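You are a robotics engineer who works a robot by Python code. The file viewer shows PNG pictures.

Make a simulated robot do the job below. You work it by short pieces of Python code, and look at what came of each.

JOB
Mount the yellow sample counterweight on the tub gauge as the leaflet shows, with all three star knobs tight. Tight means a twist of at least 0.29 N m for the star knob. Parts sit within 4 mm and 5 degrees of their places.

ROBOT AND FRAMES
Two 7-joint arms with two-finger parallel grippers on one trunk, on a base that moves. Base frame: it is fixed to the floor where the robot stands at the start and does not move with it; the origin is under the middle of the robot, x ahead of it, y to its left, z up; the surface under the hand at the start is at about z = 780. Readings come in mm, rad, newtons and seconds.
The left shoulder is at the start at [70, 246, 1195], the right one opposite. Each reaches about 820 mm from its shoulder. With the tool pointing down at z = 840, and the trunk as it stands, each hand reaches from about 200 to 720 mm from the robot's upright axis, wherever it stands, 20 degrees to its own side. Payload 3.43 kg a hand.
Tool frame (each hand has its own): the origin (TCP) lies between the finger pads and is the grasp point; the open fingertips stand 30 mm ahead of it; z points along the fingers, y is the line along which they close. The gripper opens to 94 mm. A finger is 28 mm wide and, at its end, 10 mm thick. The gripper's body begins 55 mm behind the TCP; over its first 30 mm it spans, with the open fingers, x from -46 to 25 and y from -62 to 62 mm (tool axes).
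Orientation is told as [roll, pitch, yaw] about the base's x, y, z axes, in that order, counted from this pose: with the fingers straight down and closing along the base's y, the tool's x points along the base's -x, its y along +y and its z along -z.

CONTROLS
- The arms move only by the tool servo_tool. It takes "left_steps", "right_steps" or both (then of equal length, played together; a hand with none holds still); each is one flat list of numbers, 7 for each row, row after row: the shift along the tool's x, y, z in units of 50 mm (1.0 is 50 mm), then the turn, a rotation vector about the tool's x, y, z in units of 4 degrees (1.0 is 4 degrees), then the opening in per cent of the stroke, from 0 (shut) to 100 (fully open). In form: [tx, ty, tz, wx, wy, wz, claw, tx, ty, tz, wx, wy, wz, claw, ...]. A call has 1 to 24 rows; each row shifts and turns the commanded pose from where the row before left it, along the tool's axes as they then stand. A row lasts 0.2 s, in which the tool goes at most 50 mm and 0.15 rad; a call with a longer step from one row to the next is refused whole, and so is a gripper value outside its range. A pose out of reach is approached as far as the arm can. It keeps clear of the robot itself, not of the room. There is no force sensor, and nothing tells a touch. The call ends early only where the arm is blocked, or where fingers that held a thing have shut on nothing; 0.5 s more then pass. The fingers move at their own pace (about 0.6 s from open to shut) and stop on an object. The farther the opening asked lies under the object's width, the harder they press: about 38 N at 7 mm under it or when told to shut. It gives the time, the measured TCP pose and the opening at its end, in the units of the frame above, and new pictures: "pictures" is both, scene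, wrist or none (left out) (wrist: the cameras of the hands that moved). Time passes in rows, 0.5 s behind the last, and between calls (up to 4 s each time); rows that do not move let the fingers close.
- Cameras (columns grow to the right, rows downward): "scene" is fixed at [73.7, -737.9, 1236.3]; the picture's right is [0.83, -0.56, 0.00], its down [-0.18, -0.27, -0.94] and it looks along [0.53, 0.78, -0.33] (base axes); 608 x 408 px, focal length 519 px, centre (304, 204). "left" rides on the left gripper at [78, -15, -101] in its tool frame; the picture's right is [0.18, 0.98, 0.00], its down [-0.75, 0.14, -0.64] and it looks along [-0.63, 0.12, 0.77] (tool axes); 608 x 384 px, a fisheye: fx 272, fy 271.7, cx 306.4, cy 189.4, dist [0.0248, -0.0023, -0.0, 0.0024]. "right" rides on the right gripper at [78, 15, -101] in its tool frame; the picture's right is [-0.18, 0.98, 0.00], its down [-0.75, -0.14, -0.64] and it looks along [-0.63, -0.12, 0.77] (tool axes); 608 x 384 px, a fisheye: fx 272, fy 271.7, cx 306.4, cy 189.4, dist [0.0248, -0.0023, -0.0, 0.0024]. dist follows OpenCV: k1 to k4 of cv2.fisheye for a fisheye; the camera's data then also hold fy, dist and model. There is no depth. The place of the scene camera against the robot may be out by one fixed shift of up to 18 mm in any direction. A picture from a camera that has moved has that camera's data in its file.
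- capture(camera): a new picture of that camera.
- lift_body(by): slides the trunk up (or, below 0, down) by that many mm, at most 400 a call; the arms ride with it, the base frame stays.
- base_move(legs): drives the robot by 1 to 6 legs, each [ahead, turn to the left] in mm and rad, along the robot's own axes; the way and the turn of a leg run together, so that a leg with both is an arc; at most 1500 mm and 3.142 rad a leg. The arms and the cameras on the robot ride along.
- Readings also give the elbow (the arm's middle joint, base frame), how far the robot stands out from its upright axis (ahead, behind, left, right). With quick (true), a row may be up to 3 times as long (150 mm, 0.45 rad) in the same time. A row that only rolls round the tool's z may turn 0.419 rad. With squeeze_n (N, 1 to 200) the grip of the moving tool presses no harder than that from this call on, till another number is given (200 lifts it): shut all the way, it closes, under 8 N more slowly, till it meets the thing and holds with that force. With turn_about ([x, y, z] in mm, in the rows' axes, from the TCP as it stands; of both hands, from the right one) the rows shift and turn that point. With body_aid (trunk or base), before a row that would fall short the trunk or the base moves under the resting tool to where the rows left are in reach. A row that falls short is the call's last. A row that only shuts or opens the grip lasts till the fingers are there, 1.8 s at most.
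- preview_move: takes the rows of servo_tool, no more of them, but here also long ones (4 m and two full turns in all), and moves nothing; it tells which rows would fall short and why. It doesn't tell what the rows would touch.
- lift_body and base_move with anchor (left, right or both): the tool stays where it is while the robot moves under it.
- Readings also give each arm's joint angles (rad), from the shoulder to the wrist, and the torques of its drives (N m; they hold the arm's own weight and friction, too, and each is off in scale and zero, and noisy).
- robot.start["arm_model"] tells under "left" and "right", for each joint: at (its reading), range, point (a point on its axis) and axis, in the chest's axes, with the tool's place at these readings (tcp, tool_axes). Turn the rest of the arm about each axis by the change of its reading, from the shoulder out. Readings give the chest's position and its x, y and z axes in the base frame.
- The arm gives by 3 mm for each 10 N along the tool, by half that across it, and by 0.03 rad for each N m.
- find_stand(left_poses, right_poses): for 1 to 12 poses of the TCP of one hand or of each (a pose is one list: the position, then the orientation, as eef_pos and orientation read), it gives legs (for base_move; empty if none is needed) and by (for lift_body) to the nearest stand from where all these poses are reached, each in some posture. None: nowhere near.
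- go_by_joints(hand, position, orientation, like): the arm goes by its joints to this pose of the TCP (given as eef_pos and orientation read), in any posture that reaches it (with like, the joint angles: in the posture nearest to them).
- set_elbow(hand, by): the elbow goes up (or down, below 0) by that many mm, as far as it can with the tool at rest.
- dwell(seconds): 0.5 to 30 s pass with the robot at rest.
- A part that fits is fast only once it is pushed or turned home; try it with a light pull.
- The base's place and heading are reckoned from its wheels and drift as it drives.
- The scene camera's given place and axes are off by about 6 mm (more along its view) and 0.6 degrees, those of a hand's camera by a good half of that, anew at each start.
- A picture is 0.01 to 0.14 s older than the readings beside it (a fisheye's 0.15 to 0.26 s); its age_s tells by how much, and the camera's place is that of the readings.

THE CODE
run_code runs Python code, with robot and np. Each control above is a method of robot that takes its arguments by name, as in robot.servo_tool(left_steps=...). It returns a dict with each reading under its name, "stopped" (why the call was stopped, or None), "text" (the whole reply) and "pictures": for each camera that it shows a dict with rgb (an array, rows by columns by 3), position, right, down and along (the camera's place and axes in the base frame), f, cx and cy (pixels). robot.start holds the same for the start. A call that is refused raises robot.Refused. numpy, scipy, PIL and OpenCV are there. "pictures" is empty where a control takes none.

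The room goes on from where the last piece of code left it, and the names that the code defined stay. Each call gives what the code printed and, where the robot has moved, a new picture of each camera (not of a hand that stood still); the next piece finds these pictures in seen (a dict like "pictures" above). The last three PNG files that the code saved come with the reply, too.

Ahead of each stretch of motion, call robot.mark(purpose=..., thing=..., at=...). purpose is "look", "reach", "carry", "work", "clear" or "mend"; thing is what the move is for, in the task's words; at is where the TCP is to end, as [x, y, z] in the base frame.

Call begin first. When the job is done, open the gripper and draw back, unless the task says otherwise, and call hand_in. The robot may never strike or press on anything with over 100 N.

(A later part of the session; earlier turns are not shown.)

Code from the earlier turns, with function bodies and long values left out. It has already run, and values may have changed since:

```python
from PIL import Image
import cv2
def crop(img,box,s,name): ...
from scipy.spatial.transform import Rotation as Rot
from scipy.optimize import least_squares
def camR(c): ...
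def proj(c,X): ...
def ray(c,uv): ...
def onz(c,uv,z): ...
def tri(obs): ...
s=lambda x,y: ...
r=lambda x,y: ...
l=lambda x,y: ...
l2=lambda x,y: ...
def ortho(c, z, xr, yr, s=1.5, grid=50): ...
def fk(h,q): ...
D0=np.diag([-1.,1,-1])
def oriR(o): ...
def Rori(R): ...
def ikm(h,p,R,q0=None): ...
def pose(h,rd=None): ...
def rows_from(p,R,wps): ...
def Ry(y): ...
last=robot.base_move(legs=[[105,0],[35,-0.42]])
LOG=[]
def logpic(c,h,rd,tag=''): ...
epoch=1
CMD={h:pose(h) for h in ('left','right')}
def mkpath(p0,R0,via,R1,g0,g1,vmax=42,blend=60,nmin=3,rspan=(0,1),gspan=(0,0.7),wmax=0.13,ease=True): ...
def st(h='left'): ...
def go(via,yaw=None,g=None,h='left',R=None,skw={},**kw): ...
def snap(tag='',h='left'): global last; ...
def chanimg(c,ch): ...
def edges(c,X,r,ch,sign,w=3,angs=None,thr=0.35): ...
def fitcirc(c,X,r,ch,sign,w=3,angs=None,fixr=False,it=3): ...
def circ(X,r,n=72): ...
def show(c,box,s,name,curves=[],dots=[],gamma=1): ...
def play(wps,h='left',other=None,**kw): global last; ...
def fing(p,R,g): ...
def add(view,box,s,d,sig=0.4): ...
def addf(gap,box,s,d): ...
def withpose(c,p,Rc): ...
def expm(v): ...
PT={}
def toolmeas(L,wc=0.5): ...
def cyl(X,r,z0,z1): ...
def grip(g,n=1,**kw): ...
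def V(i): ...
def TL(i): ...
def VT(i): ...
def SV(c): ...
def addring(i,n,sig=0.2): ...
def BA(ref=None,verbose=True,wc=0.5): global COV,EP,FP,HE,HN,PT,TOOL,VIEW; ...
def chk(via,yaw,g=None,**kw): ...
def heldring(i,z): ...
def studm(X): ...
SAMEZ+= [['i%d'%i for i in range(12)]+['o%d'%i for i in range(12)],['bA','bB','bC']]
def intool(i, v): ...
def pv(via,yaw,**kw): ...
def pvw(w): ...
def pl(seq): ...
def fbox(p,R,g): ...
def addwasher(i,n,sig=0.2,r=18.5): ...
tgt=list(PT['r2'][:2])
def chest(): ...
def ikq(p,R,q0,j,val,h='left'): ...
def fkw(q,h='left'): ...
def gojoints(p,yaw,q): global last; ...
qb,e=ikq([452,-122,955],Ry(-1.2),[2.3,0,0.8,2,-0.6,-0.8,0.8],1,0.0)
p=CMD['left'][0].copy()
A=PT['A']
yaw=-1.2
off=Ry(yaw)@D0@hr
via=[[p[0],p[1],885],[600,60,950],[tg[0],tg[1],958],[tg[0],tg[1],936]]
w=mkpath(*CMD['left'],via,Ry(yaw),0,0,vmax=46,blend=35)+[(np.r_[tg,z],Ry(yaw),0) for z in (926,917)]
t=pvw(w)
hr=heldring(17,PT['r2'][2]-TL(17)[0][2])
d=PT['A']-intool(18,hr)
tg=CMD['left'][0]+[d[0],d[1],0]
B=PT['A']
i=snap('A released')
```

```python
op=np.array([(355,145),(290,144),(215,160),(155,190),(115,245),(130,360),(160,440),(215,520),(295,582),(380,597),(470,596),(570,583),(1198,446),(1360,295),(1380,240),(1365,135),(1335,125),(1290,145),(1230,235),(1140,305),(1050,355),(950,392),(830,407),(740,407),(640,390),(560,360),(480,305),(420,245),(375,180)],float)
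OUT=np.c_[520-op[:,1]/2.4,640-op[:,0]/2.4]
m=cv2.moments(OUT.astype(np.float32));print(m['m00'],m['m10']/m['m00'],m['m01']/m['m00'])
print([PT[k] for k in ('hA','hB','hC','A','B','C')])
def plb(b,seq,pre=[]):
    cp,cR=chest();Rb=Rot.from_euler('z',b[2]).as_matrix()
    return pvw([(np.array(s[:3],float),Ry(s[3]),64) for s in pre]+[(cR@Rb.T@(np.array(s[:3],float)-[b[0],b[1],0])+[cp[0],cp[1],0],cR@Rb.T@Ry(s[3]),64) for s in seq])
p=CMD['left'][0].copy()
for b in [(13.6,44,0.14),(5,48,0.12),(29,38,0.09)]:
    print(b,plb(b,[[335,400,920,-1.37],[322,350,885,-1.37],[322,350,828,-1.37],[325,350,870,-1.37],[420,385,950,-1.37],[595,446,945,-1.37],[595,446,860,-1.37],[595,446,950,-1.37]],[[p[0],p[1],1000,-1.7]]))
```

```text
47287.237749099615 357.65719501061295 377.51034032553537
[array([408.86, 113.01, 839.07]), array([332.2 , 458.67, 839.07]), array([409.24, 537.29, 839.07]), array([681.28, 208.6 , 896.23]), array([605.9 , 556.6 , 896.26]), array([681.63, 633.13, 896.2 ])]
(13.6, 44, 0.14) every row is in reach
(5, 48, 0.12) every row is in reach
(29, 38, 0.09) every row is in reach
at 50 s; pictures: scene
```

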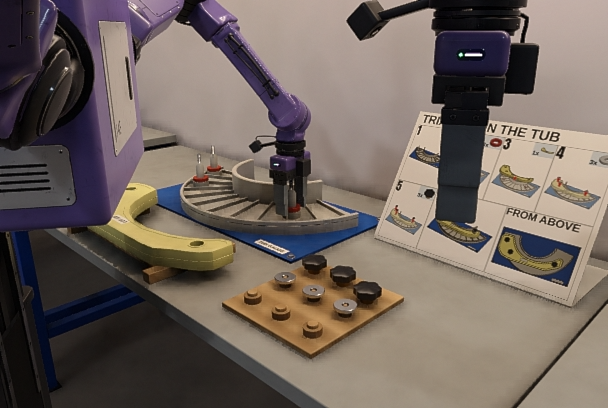

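```python
robot.mark(purpose='clear',thing='red ring',at=[p[0],p[1],1000])
go([[p[0],p[1],1000]],yaw=-1.7,g=100,vmax=45,rspan=(0.1,1),gspan=(0.2,1),wmax=0.148)
robot.mark(purpose='reach',thing='yellow sample counterweight',at=[322,350,828])
def based(legs):
    global last,epoch
    last=robot.base_move(legs=legs);epoch+=1
    for h in CMD: CMD[h]=pose(h)
    print(last['stopped'],last['robot x, y, heading'],last['chest position']);st()
based([[-112,0],[-20,0.53]])
snap('over cw')
```

```text
t 51.5 pos [680.8 208.6 998.9] ori [-0.004, -0.002, -1.698] err [ 0.19 -0.02 -1.1 ] rerr mrad [-1.47  4.22  2.  ] gap 94.1 
  q [2.96, 0.853, -0.197, 2.04, -0.707, -1.119, -0.705] tau [8.56, -10.19, 6.71, -4.13, 0.29, -0.02, 0.12]
None [16.6, 40.0, 0.107] [17.1, 40.1, 1194.4]
t 54.4 pos [ 378.8  496.3 1000.5] ori [-0.004, 0.001, -1.176] err [0. 0. 0.] rerr mrad [0. 0. 0.] gap 94.1 
  q [2.955, 0.855, -0.194, 2.039, -0.709, -1.119, -0.702] tau [8.73, -9.23, 7.0, -4.4, 0.17, -0.02, 0.12]
pic 21 over cw
at 54 s; pictures: scene, right, left
```

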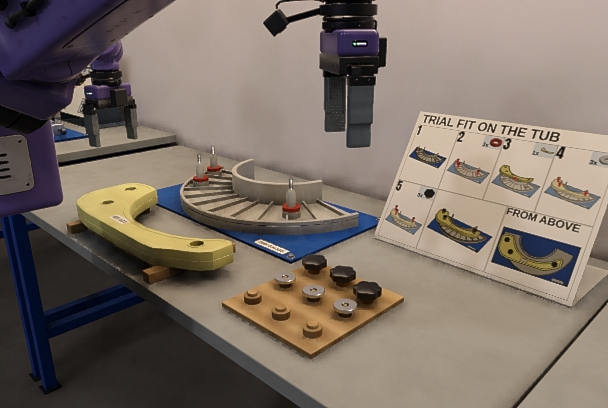

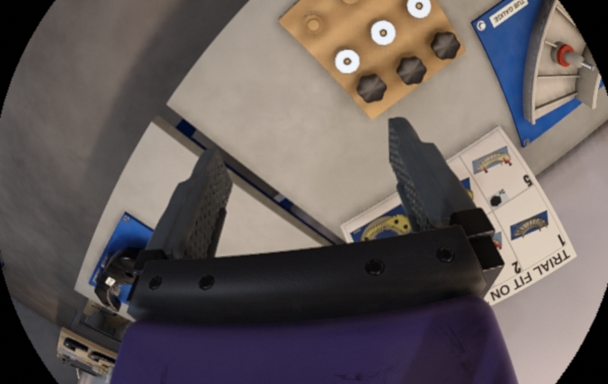

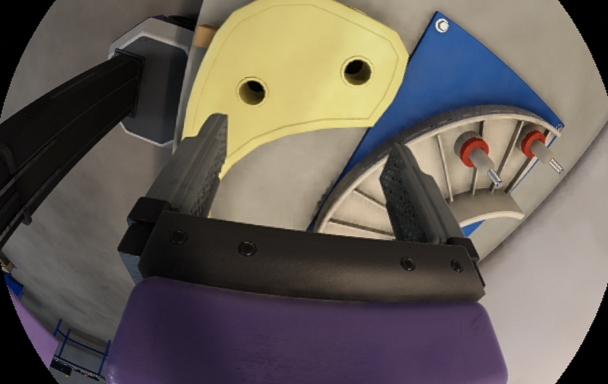

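```python
S21=seen['scene']
show(V(21),(180,0,460,190),5,'a.png',curves=[[PT[k]] for k in ('hB','hC','pl3')])
show(V(21),(300,90,600,260),5,'b.png',curves=[[PT[k]] for k in ('B','C','o8','o9','o10','i8','i9','i10','o4','o5')])
Image.fromarray(ortho(V(21),780,(-300,400),(-300,500),1.2,100)).save('c.png')
```

```text
at 54 s; pictures: a.png, b.png, c.png
```

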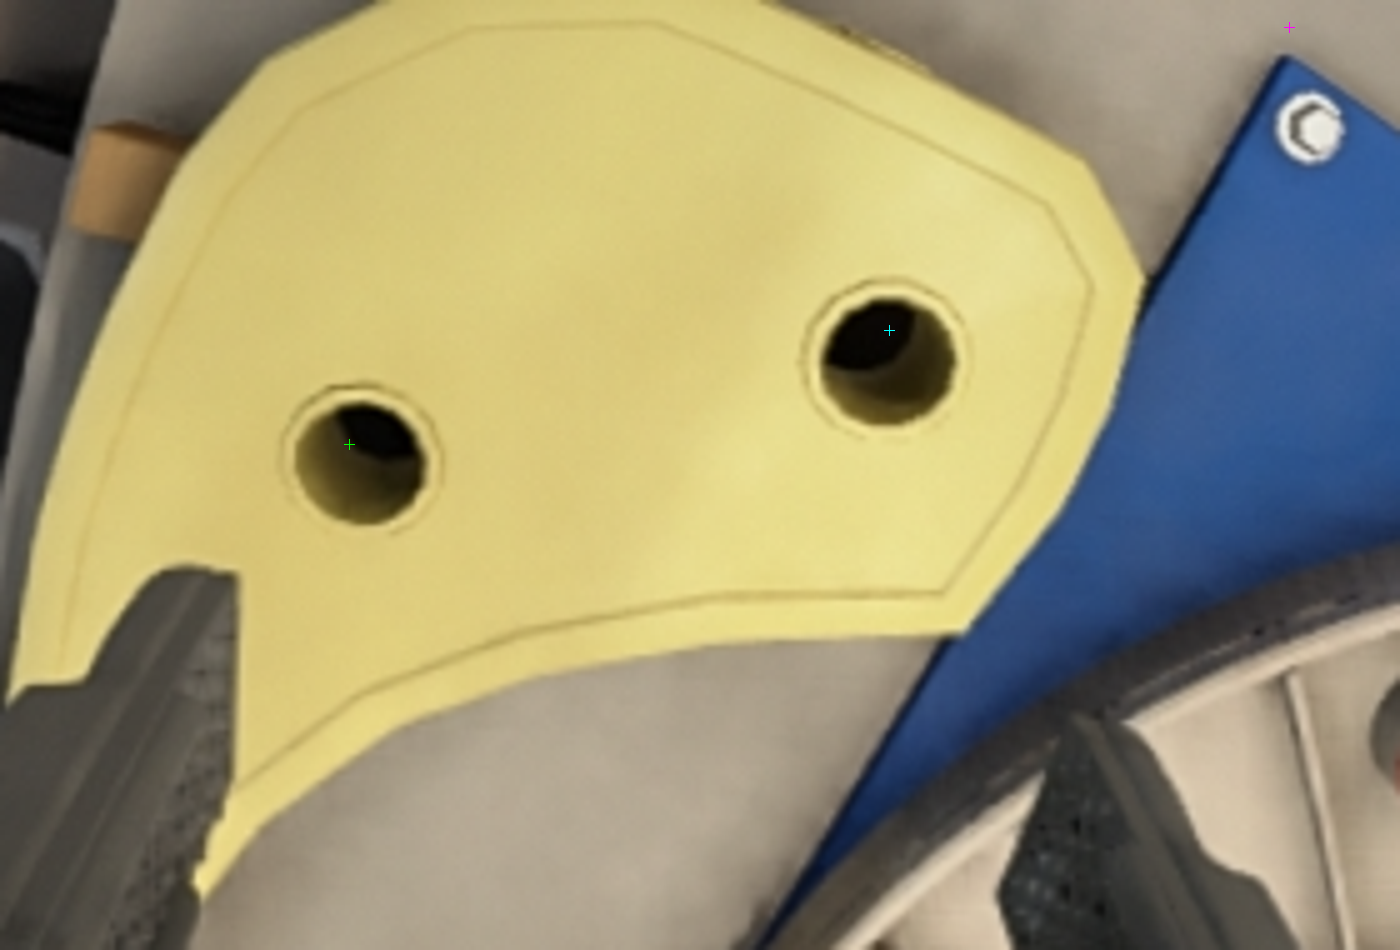

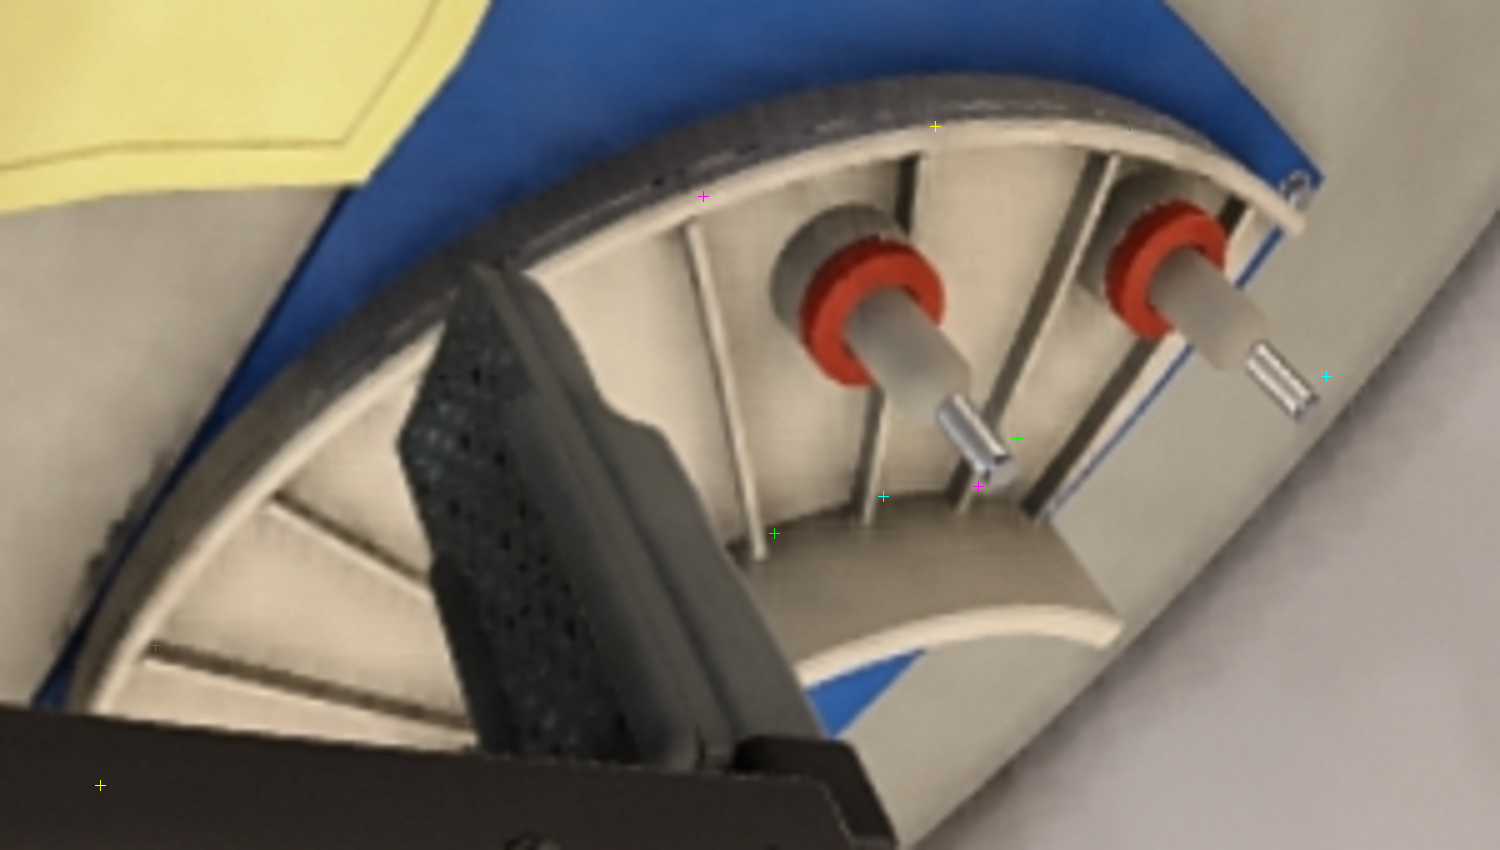

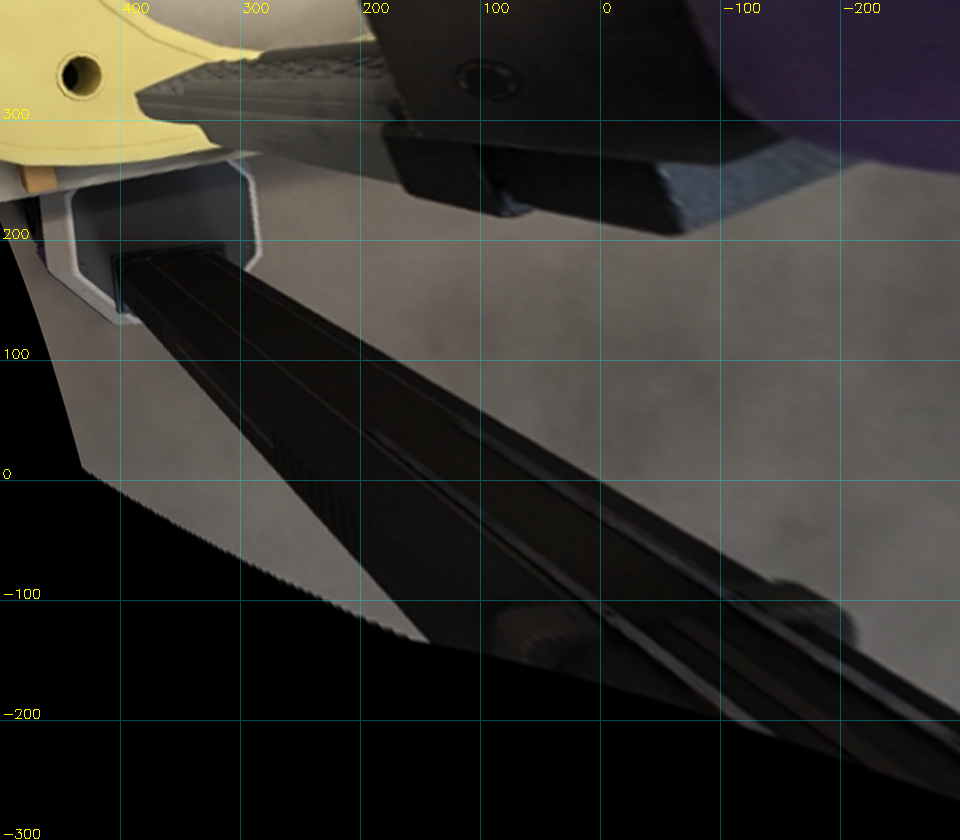

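```python
add(21,(180,0),5,dict(hB=(360,463,.25),hC=(888,362,.25),pl3=(1288,54,.6),cw3=(965,634),cw4=(1146,275,.6),cw5=(1087,160,.6)),0.4)
add(21,(300,90),5,dict(B=(999,467),C=(1309,408),o8=(693,220),o9=(925,152),o10=(1117,157),i8=(760,559),i9=(868,523),i10=(962,513),o5=(146,661),o6=(268,508)),0.5)
SAMEZ.append(['cw%d'%i for i in range(1,9)])
for n,uv in dict(cw3=(965,634),cw4=(1146,275),cw5=(1087,160)).items(): PT[n]=onz(V(21),np.array(uv)/5+[180,0],838)[0]
BA(verbose=['A','B','C','hA','hB','hC','cw1'])
chk([[345,410,935],[326,352,900]],-1.37)
go([[345,410,935],[326,352,900]],yaw=-1.37,vmax=40)
i=snap('cw hover')
Image.fromarray(ortho(V(21),838,(230,500),(250,640),3,50)).save('a.png')
Image.fromarray(ortho(V(i),838,(230,500),(150,500),3.5,25)).save('b.png')
```

```text
chi2 267.7 n 348 HE [  78.38  -16.69 -104.17] [-0.6   8.36 -0.05 -0.28  0.52  0.49] sd [0.3  0.18 0.43 0.83 1.28 0.91] nom [  78.19  -14.03 -100.  ] EP {0: array([-0.28, -3.14, -3.21]), 1: array([-1.38, -1.42, -9.63])}
0 [-0.   -0.02  1.04  0.33 -0.24  0.04] rms 0.43 [('i9', [-0.2, 1.9])]
4 [-0.3  -0.06 -1.05 -0.44 -0.41 -0.92] rms 0.4 [('ld', [-0.3, 1.1])]
17 [-0.51  0.6  -0.02 -0.05  0.2  -0.02] rms 0.32 []
18 [ 0.16 -0.14  0.39 -0.46 -0.16  1.03] rms 0.42 []
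21 [ 0.11  0.13 -0.05  0.16  0.34  0.79] rms 0.29 []
A [681.84 200.69 896.25] [0.97 0.95 0.6 ]
B [609.76 549.46 896.26] [0.81 0.73 0.61]
C [686.27 625.11 896.22] [0.92 0.79 0.62]
hA [408.69 108.06 838.87] [1.13 1.07 0.85]
hB [336.06 456.28 838.85] [0.61 0.73 0.85]
hC [412.97 532.27 838.87] [0.65 0.63 0.84]
cw1 [469.06  84.01 837.79] [1.14 0.96 0.73]
7 every row is in reach
t 57.1 pos [325.1 353.6 899.6] ori [-0.001, 0.0, -1.373] err [-0.9  1.6 -0.4] rerr mrad [-0.2   0.98 -3.  ] gap 94.1 
  q [2.548, 0.644, 0.052, 2.37, -1.25, -0.653, -0.276] tau [9.7, -4.09, 4.33, -1.31, 0.24, -0.06, 0.04]
pic 22 cw hover
at 57 s; pictures: scene, left, a.png, b.png
```

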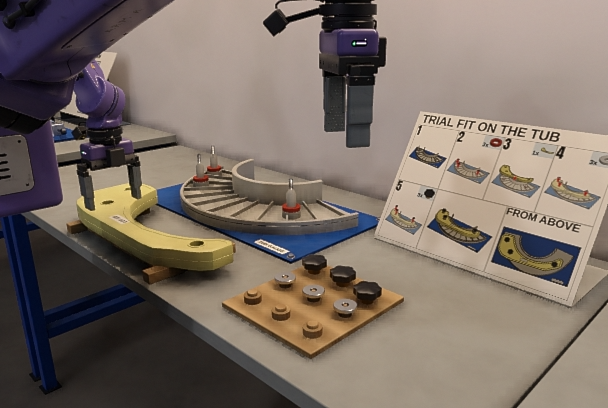

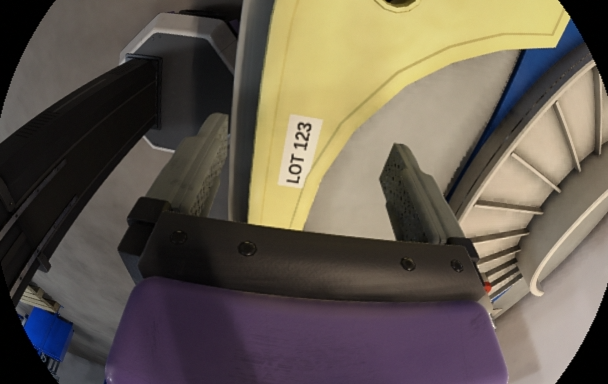

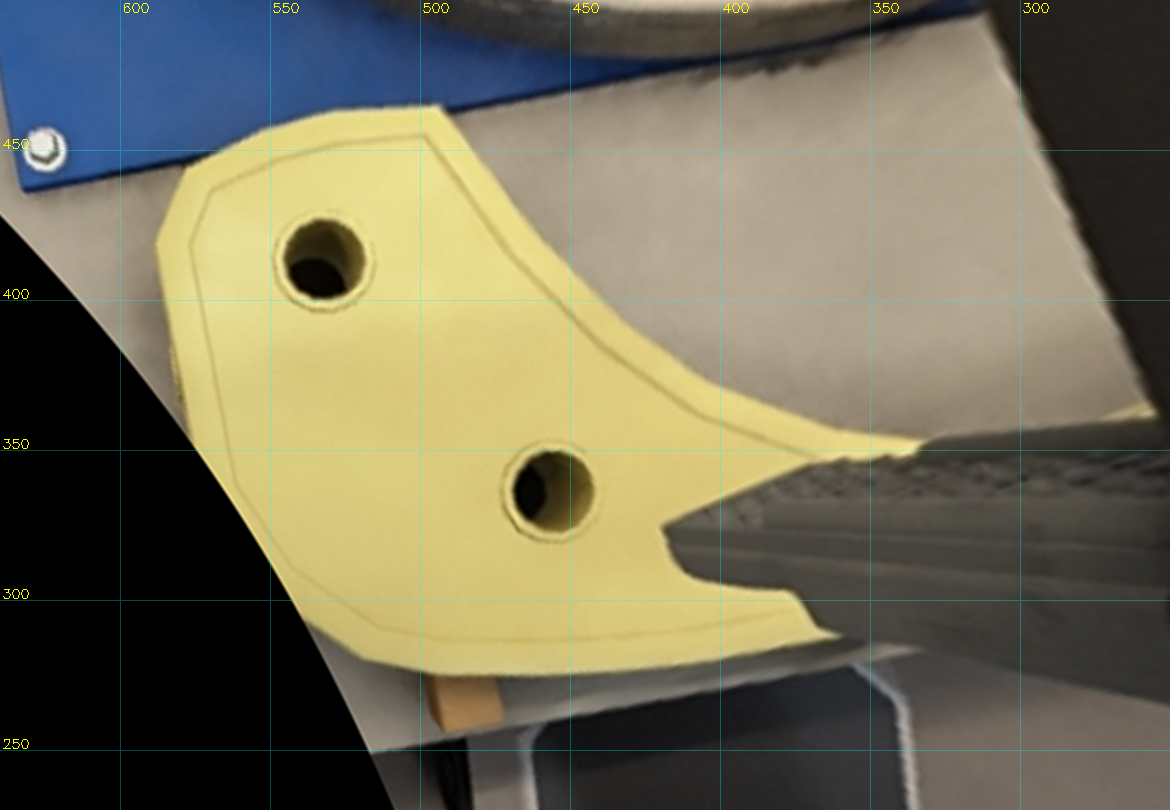

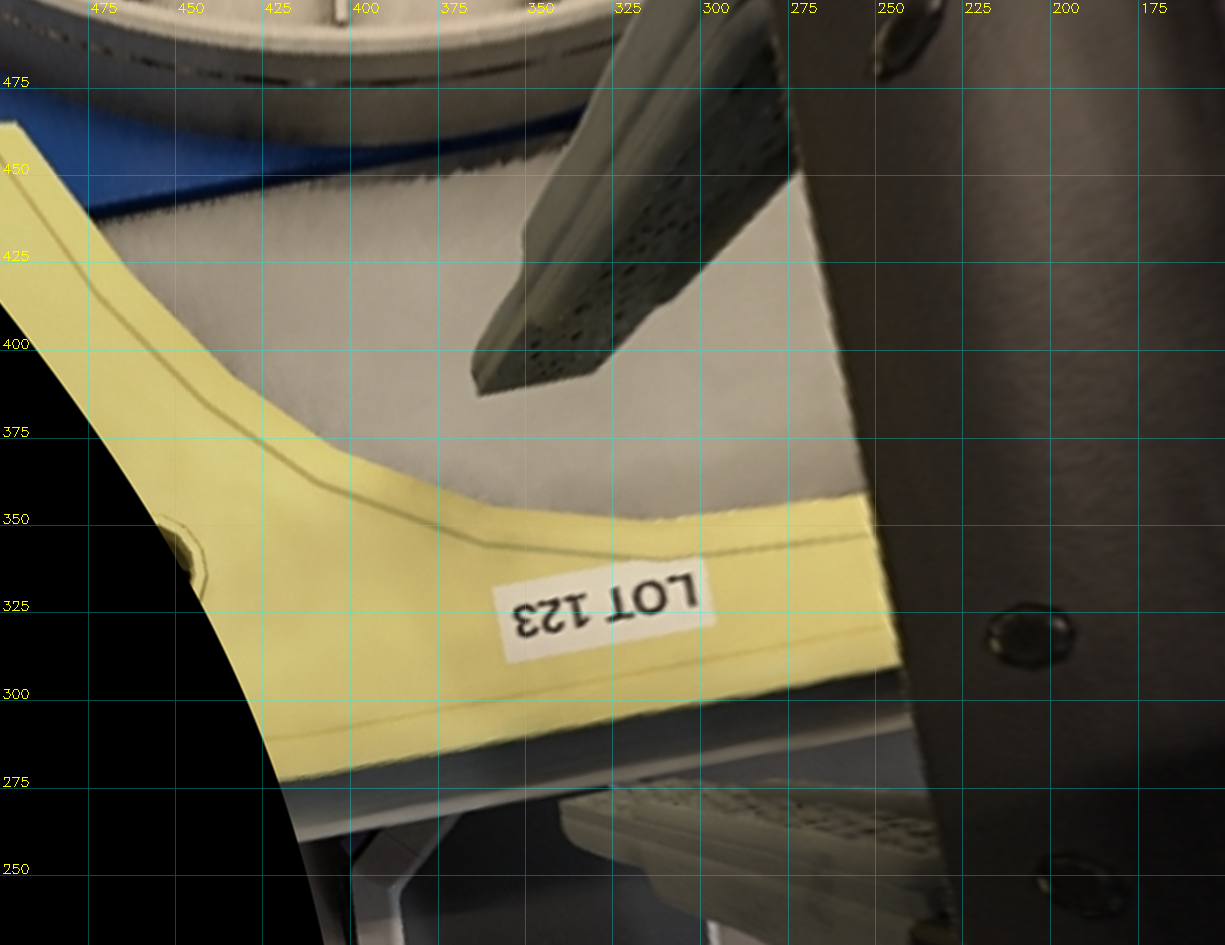

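```python
add(22,(0,0),1,dict(cw3=(556,47,0.8)))
go([[326,338.5,865],[326,338.5,826.5]],yaw=-1.385,vmax=25,blend=15)
i=snap('cw down')
grip(0,squeeze_n=200)
i=snap('cw gripped')
Image.fromarray(np.vstack([ortho(V(k),838,(260,400),(260,440),4,25) for k in (23,24)])).save('a.png')
```

```text
t 58.6 pos [325.5 339.4 826.6] ori [0.002, -0.003, -1.386] err [-0.5  0.9  0.1] rerr mrad [-2.58 -2.52 -1.  ] gap 94.1 
  q [2.22, 0.546, 0.133, 2.258, -1.625, -0.503, 0.035] tau [11.26, -2.52, 4.2, -0.5, 0.14, 0.03, 0.22]
pic 23 cw down
t 59.6 pos [325.8 339.2 826.3] ori [0.0, -0.003, -1.389] err [-0.2  0.7 -0.2] rerr mrad [-2.95 -0.55 -4.  ] gap 71.8 
  q [2.218, 0.545, 0.134, 2.257, -1.616, -0.503, 0.021] tau [11.06, -3.12, 3.81, 0.43, 0.5, 0.12, 0.16]
pic 24 cw gripped
at 60 s; pictures: scene, left, a.png
```

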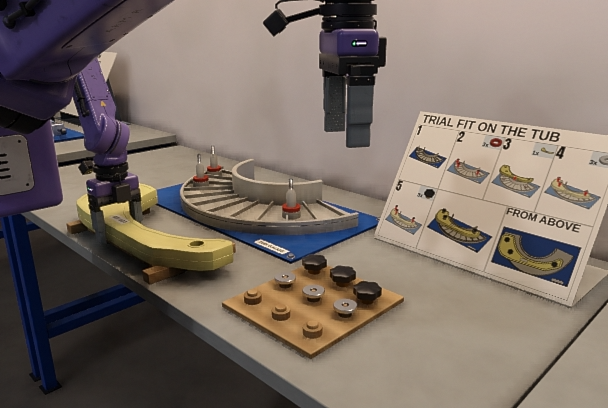

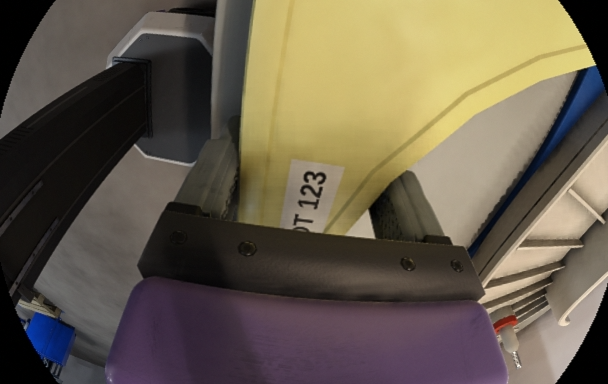

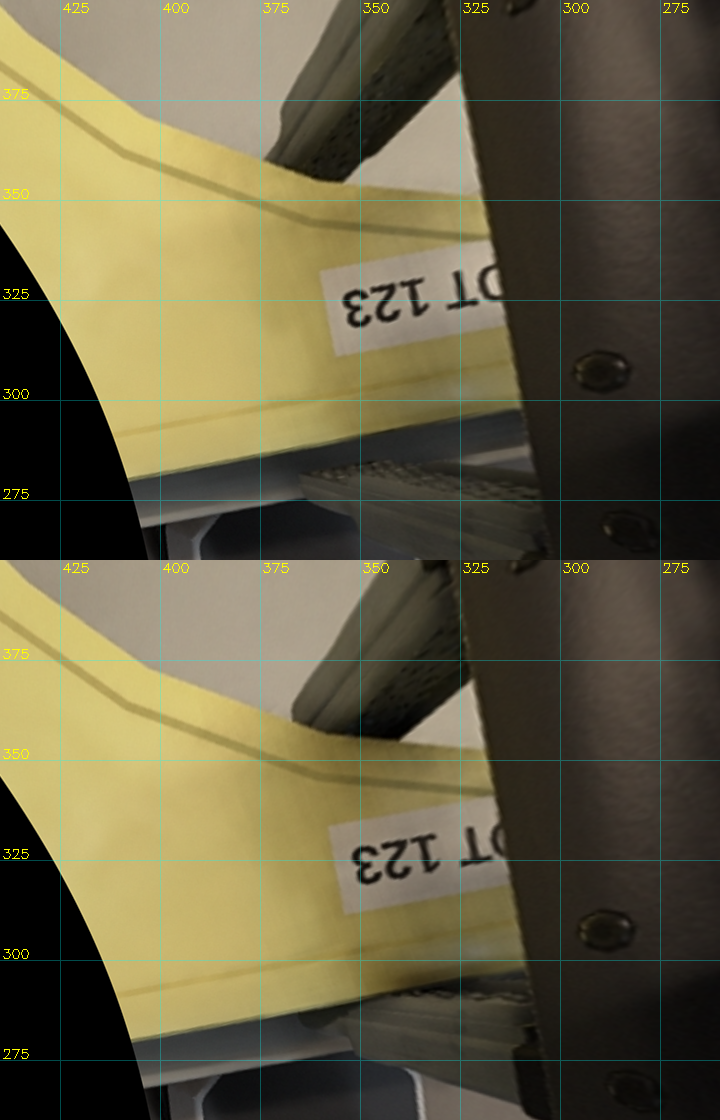

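```python
S24=seen['scene']
print(PT['cw2'],onz(V(3),[408+247/4,10+455/4],799.3),onz(V(3),[408+283/4,10+487/4],818.6))
print(onz(V(3),[408+330/4,10+298/4],838),onz(V(3),[408+261/4,10+262/4],818.6),onz(V(3),[408+219/4,10+236/4],799.3))
tau0=np.array(last['left_joint torques'])
robot.mark(purpose='carry',thing='yellow sample counterweight',at=[599,432,862])
p=CMD['left'][0].copy()
go([p+[0,0,25]],vmax=8)
i=snap('cw lifted')
S25=robot.capture(camera='scene')['pictures']['scene']
a=[np.array(Image.fromarray(np.asarray(s['rgb']).astype(np.uint8)).crop((55,155,255,290)).resize((1200,810),Image.BICUBIC)) for s in (S24,S25)]
Image.fromarray(np.vstack(a)).save('a.png')
```

```text
[463.    68.82 837.8 ] [[467.36  69.95 799.3 ]] [[463.94  67.25 818.6 ]]
[[418.1   60.27 838.  ]] [[418.4   58.77 818.6 ]] [[419.67  61.09 799.3 ]]
t 62.4 pos [325.5 340.5 850.3] ori [-0.004, -0.003, -1.388] err [-0.5  2.  -1.2] rerr mrad [-3.68  3.38 -3.01] gap 71.7 
  q [2.323, 0.562, 0.112, 2.307, -1.508, -0.531, -0.065] tau [21.72, -3.4, 9.2, -1.02, -0.29, -0.07, 0.05]
pic 25 cw lifted
at 62 s; pictures: scene, left, a.png
```

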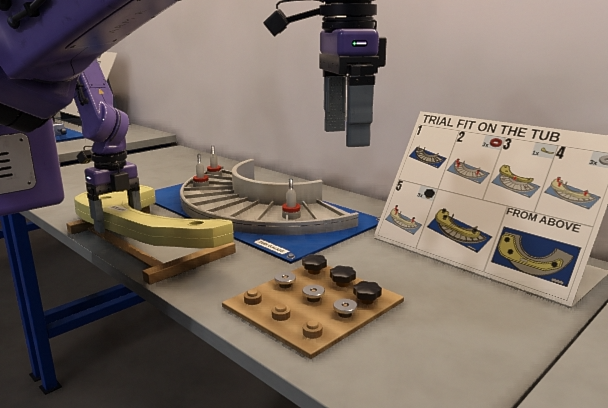

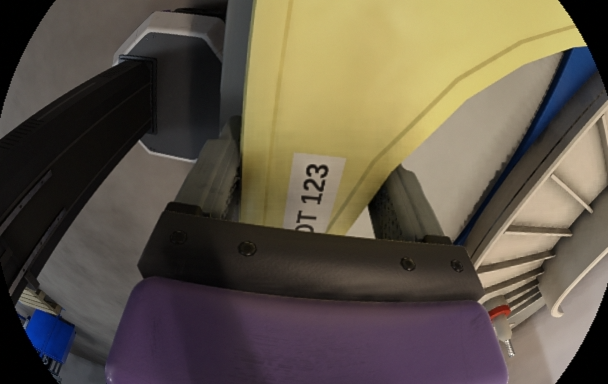

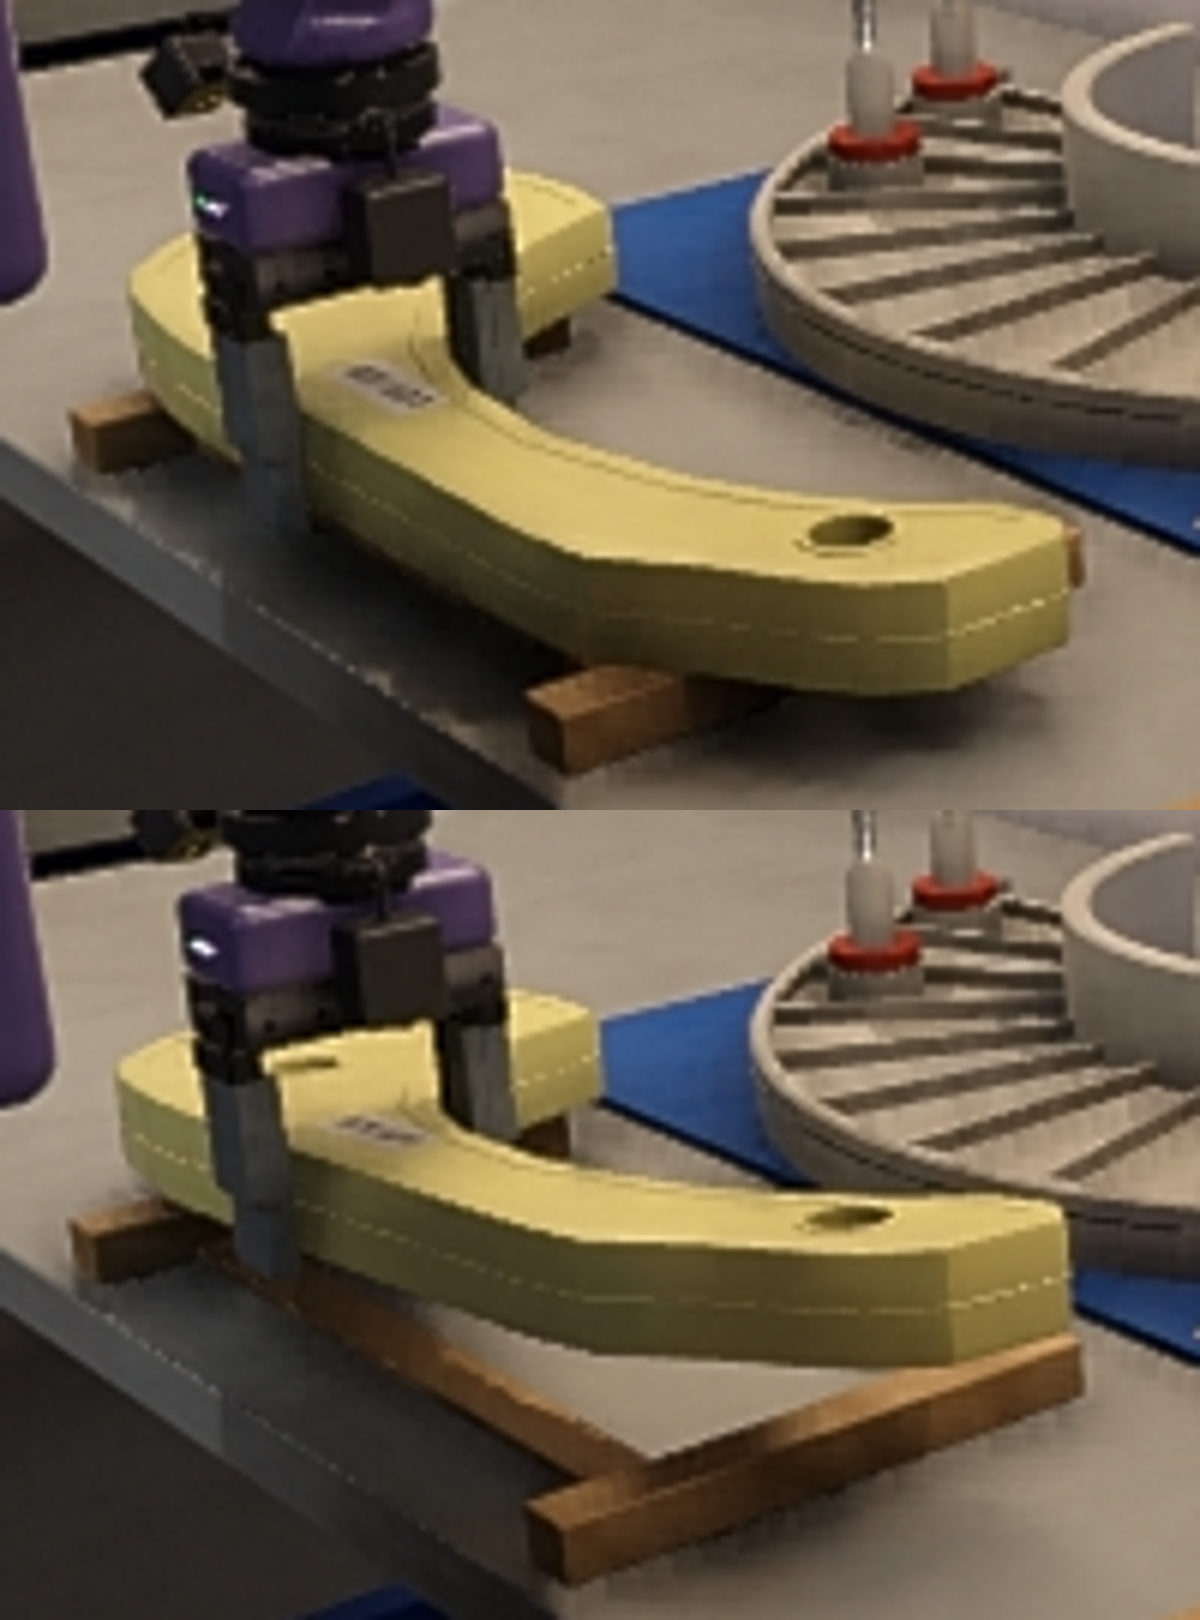

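```python
q=np.array(last['left_joint angles']);P_,R_,pp,ax=fkw(q)
print(P_,last['chest position'],last['chest axes'])
dt=np.array([21.72,-3.4,9.2,-1.02,-0.29,-0.07,0.05])-(0.67*np.array([11.26,-2.52,4.2,-0.5,0.14,0.03,0.22])+0.33*np.array([9.7,-4.09,4.33,-1.31,0.24,-0.06,0.04]))
print('dt',dt)
for X in ([358,359,843],[326,340,843],[360,373,843]):
    J=np.array([-np.dot(ax[i],np.cross((np.array(X)-pp[i])/1000,[0,0,-1])) for i in range(7)]);print(np.round(J*1000),dt/J)
Jf=np.array([-np.r_[np.cross(ax[i],(P_-pp[i])/1000),ax[i]] for i in range(7)]);print(Jf)
W=1/np.array([1,.6,.6,.4,.1,.08,.08]);print(np.linalg.lstsq(Jf*W[:,None],dt*W,rcond=None)[0])
```

```text
[326.66 342.59 850.65] [19.7, 43.7, 1195.5] [[0.994, 0.1096, -0.0026], [-0.1096, 0.994, -0.0023], [0.0024, 0.0025, 1.0]]
dt [10.97 -0.36  4.96 -0.25 -0.46 -0.07 -0.11]
[301. -21. 142. -46. -15.  -7.  -0.] [ 36.46  17.28  34.87   5.46  29.88  10.71 892.46]
[267. -10. 134. -13.   1.   3.   0.] [    41.08     34.77     37.11     19.39   -515.99    -26.46 -67298.58]
[305. -30. 136. -54. -19. -18.  -0.] [ 36.04  11.95  36.57   4.72  24.85   3.93 892.36]
[[-0.34 -0.04 -0.27 -0.11  0.99 -0.  ]
 [ 0.01  0.04  0.01  0.68  0.07 -0.73]
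 [-0.23  0.34 -0.13  0.56  0.6   0.58]
 [ 0.45  0.23  0.01  0.4  -0.8   0.44]
 [ 0.08  0.03 -0.    0.16 -0.41 -0.9 ]
 [-0.04  0.16 -0.    0.84  0.21 -0.5 ]
 [ 0.    0.   -0.   -0.   -0.   -1.  ]]
[  4.2   -1.35 -40.3    0.01   1.6    0.1 ]
at 62 s; pictures: none, as the robot has not moved
```

```python
robot.mark(purpose='mend',thing='yellow sample counterweight',at=list(p))
go([p+[0,0,12]],vmax=8,nmin=2)
print(last['chest axes'])
go([p+[0,0,0.5]],vmax=6)
print(last['chest axes'])
i=snap('cw back')
S26=robot.capture(camera='scene')['pictures']['scene']
Image.fromarray(np.vstack([ortho(V(k),838,(260,400),(260,440),4,25) for k in (24,26)])).save('a.png')
```

```text
t 63.3 pos [326.8 338.8 837.5] ori [0.005, 0.0, -1.398] err [ 0.8  0.3 -1. ] rerr mrad [  0.89  -4.92 -13.  ] gap 71.7 
  q [2.269, 0.546, 0.126, 2.288, -1.595, -0.515, 0.009] tau [21.0, -2.74, 7.74, -1.99, 0.07, -0.29, 0.22]
[[0.994, 0.1094, -0.0031], [-0.1094, 0.994, -0.0018], [0.0029, 0.0021, 1.0]]
t 64.4 pos [326.9 339.1 831.7] ori [0.037, 0.001, -1.391] err [0.9 0.6 4.7] rerr mrad [  7.71 -36.2   -6.02] gap 71.1 
  q [2.236, 0.555, 0.131, 2.288, -1.731, -0.52, 0.134] tau [19.28, -3.03, 6.6, -2.55, -0.04, -0.8, 0.28]
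[[0.994, 0.1098, -0.0011], [-0.1098, 0.994, -0.0009], [0.001, 0.001, 1.0]]
pic 26 cw back
at 64 s; pictures: scene, left, a.png
```

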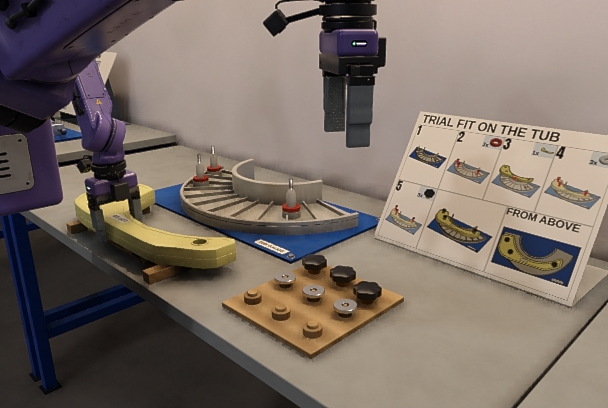

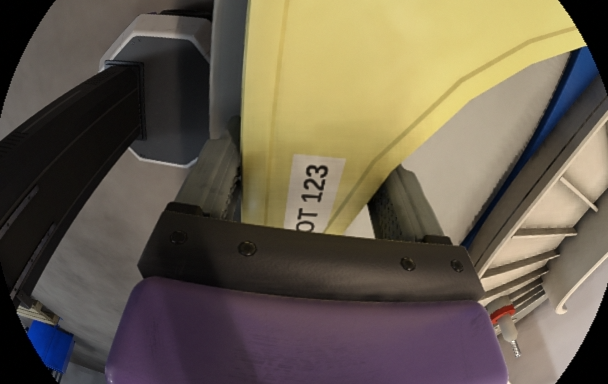

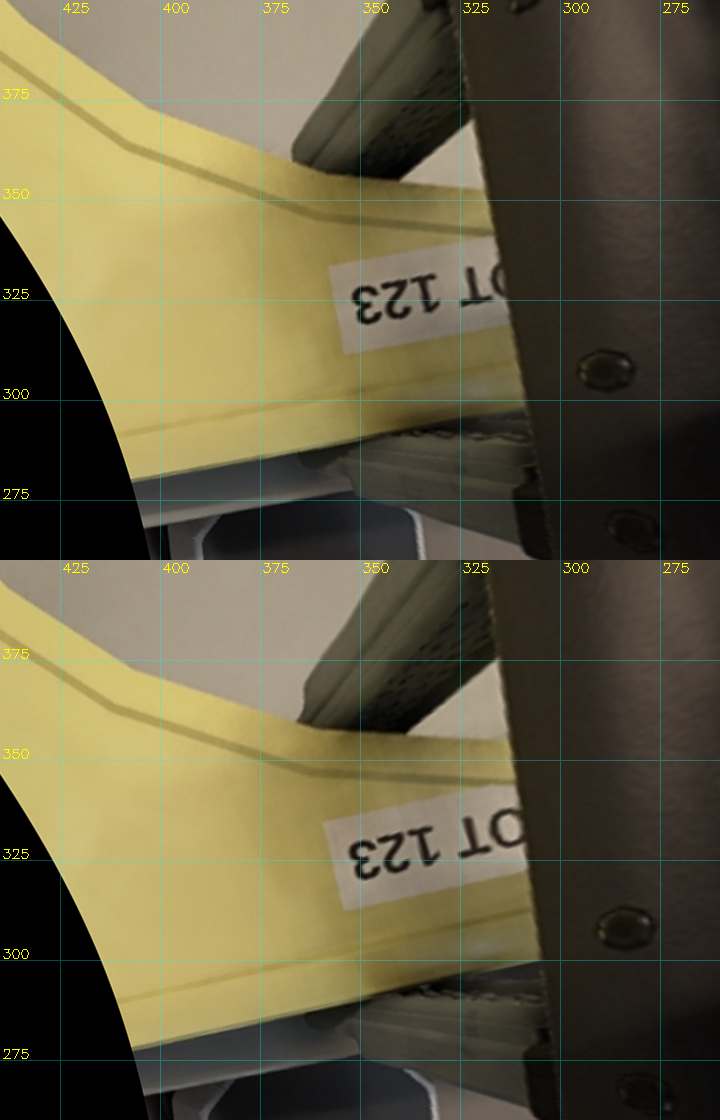

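```python
def dwell(s=0.5):
    global last
    last=robot.dwell(seconds=s);st()
dwell();print(last['chest axes'])
i=snap('cw back2')
S27=robot.capture(camera='scene')['pictures']['scene']
a=[np.array(Image.fromarray(np.asarray(s['rgb']).astype(np.uint8)).crop((55,155,255,290)).resize((1200,810),Image.BICUBIC)) for s in (S24,S27)]
Image.fromarray(np.vstack(a)).save('a.png')
```

```text
t 64.9 pos [326.9 339.1 831.6] ori [0.037, 0.001, -1.391] err [0.9 0.6 4.6] rerr mrad [  7.71 -36.2   -6.02] gap 71.0 
  q [2.236, 0.555, 0.133, 2.288, -1.73, -0.52, 0.134] tau [18.33, -2.69, 6.32, -2.51, 0.03, -0.65, 0.21]
[[0.994, 0.1097, -0.0011], [-0.1097, 0.994, -0.0008], [0.001, 0.001, 1.0]]
pic 27 cw back2
at 65 s; pictures: scene, a.png
```

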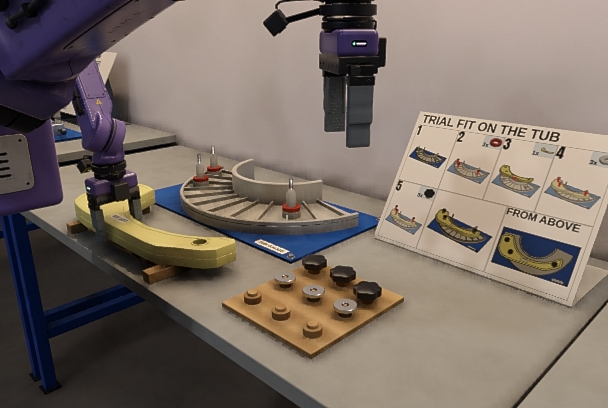

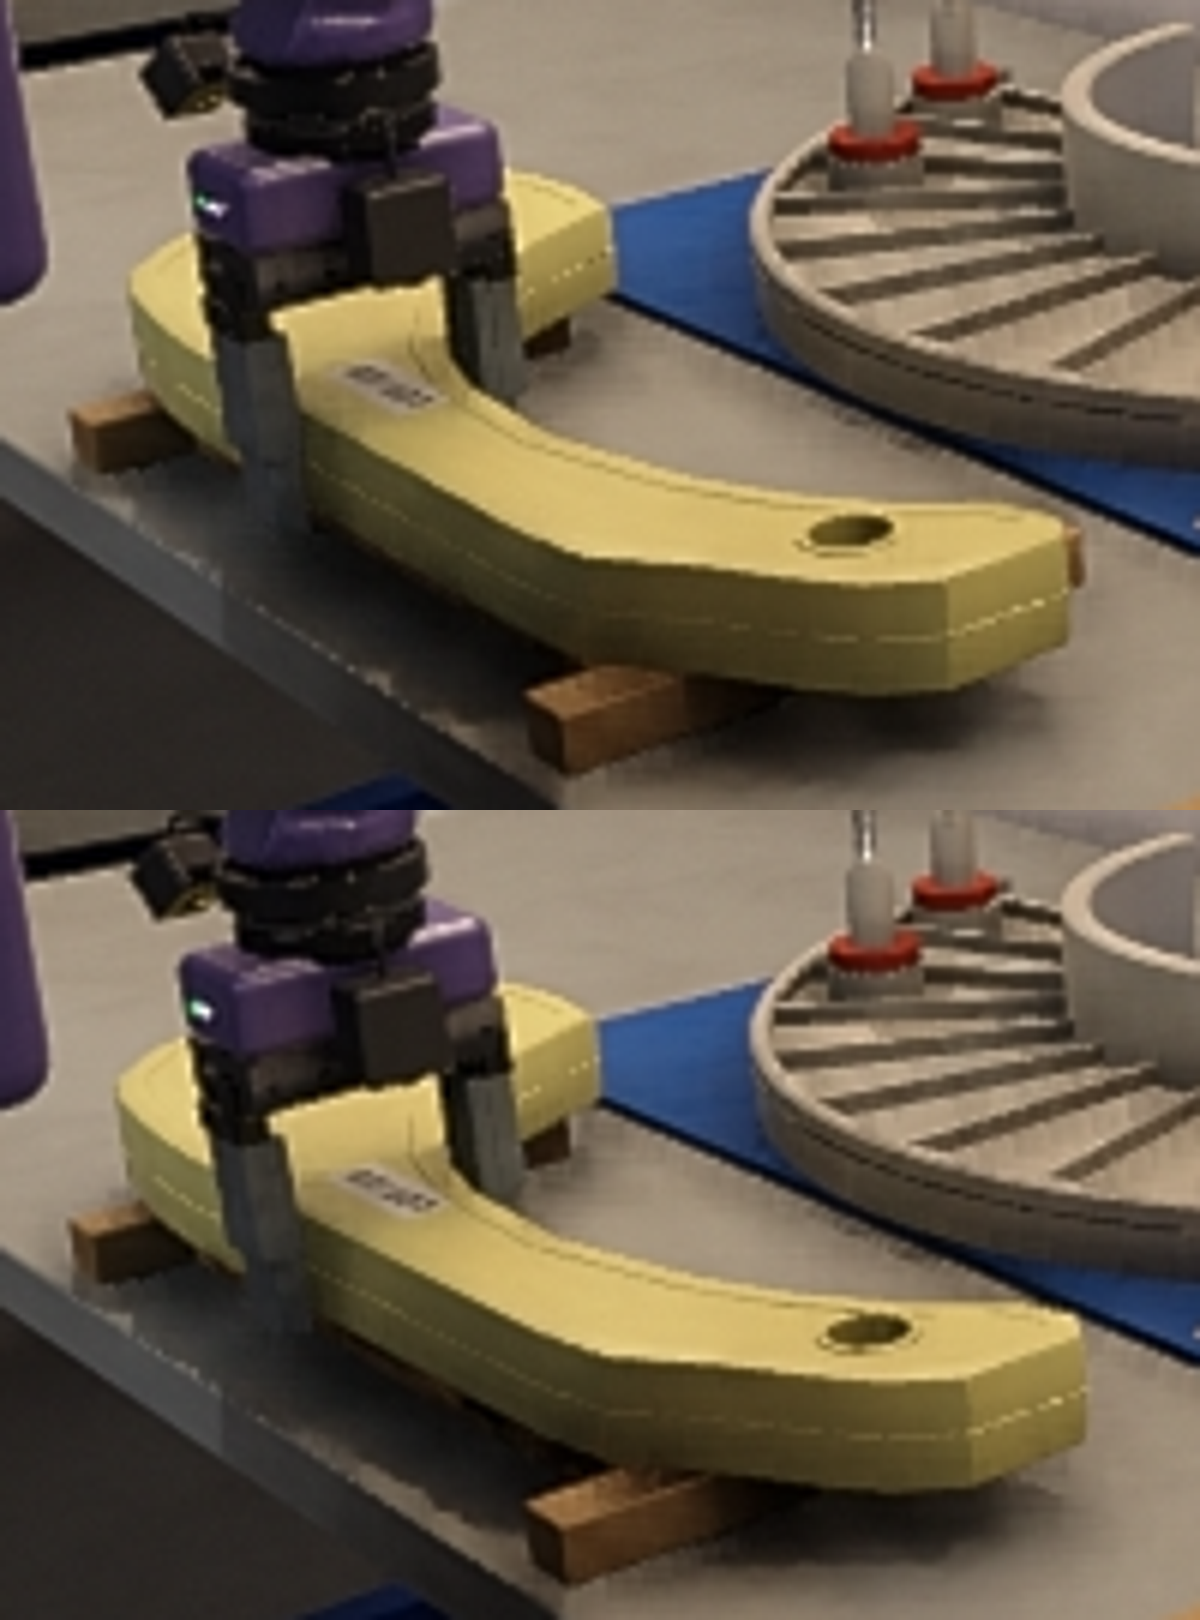

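```python
def wrench(q,dt):
    P_,R_,pp,ax=fkw(np.array(q));Jf=np.array([-np.r_[np.cross(ax[i],(P_-pp[i])/1000),ax[i]] for i in range(7)])
    W=1/np.array([.8,.5,.5,.4,.1,.08,.08]);A=Jf*W[:,None]
    return np.linalg.lstsq(A,np.array(dt)*W,rcond=None)[0],np.sqrt(np.diag(np.linalg.inv(A.T@A)))
b0=np.array([11.2,-2.7,4.1,-0.5,0.17,0.03,0.13]);b1=np.array([9.7,-4.09,4.33,-1.31,0.17,0.03,0.13])
print(wrench(LOG[25]['q'],np.array([21.72,-3.4,9.2,-1.02,-0.29,-0.07,0.05])-(.67*b0+.33*b1)))
print(wrench([2.269,0.546,0.126,2.288,-1.595,-0.515,0.009],np.array([21.0,-2.74,7.74,-1.99,0.07,-0.29,0.22])-(.85*b0+.15*b1)))
print(wrench(LOG[26]['q'],np.array([18.8,-2.86,6.46,-2.53,0,-0.72,0.25])-b0))
# rigid pose of the counterweight from scene pictures
px=lambda x,y:np.array([55+x/6,155+(y%810)/6])
M={'hA':PT['hA'],'c6':np.array([418.1,60.3,838]),'cw2':PT['cw2'],'cw3':PT['cw3'],'hB':PT['hB'],'lab':np.array([325.7,327.6,839]),'c7':np.array([333.5,141,838])}
def cwfit(obs,x0=np.zeros(6)):
    c0=np.array([326,339,820.])
    def f(x):
        Rr=expm(x[3:]/1000);return np.concatenate([(proj(c,c0+x[:3]+Rr@(M[n]-c0))[0]-uv)/sg for c,n,uv,sg in obs])
    o=least_squares(f,x0);print(o.x,np.sqrt(np.diag(np.linalg.pinv(o.jac.T@o.jac))),'res',o.fun.round(1));return o.x
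Sc=VIEW['S']
M['c7']=onz(Sc,px(588,562),838)[0]+[-.5,2,0]
for d in (dict(hA=(851,529),c6=(947,582),cw2=(1066,529),cw3=(611,207),lab=(386,388),c7=(588,562)),dict(hA=(849,1217),c6=(945,1252),cw2=(1063,1209),cw3=(596,1006),lab=(379,1132),c7=(585,1240),hB=(304,1062)),dict(hA=(868,1330),c6=(969,1379),cw2=(1083,1324),cw3=(594,1016),lab=(385,1190),c7=(604,1358))):
    cwfit([(Sc,n,px(*v),0.4) for n,v in d.items()])
```

```text
(array([  4.42,  -1.18, -40.57,  -0.07,   1.67,   0.08]), array([1.93, 2.2 , 3.48, 0.46, 0.52, 0.08]))
(array([  0.07,  -4.3 , -36.39,   0.35,   0.26,  -0.09]), array([1.85, 2.14, 3.45, 0.44, 0.53, 0.08]))
(array([ -2.33,  -3.67, -25.23,  -0.22,  -0.12,  -0.13]), array([1.79, 2.16, 3.48, 0.44, 0.52, 0.08]))
[  0.77  -2.97  -1.27  -7.11 -14.24  -2.59] [1.6  4.82 1.91 3.09 6.54 2.89] res [ 0.9  0.8 -0.6 -2.3 -0.   1.4 -0.  -0.4 -0.   0.2 -0.2  0.3]
[  2.54   8.12  19.64 -87.89  35.56  20.95] [1.48 4.71 1.71 2.42 6.06 2.82] res [ 0.6 -0.4 -0.2 -2.6 -0.1  2.2 -0.3 -0.4 -0.9 -1.1  0.1  1.4  0.9  0.9]
[-0.86 -5.42  2.47 -8.13  2.59 29.05] [1.58 4.71 1.87 3.06 6.51 2.98] res [ 0.8 -0.5 -0.9 -2.6  0.1  2.5  0.2 -0.5 -0.5  0.5  0.3  0.7]
at 65 s; pictures: none, as the robot has not moved
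```

```python
R_=CMD['left'][1]
play([(p+[0,0,-2.5],R_,0),(p+[0,0,-4.5],R_,0),(p+[0,0,-4.5],R_,100),(p+[0,0,-2],R_,100),(p+[0,0,0],R_,100)]);st();print(last['chest axes'])
i=snap('cw released')
Image.fromarray(np.vstack([ortho(V(k),838,(260,400),(260,440),4,25) for k in (23,i)])).save('a.png')
```

```text
t 66.8 pos [326.2 339.4 826.9] ori [0.0, 0.002, -1.383] err [0.2 0.9 0.4] rerr mrad [1.97 0.37 2.  ] gap 93.9 
  q [2.217, 0.534, 0.133, 2.253, -1.62, -0.497, 0.033] tau [12.44, -2.77, 3.85, -0.01, 0.16, 0.0, 0.13]
[[0.994, 0.1096, -0.0001], [-0.1096, 0.994, 0.0001], [0.0001, -0.0001, 1.0]]
pic 28 cw released
at 67 s; pictures: scene, left, a.png
```

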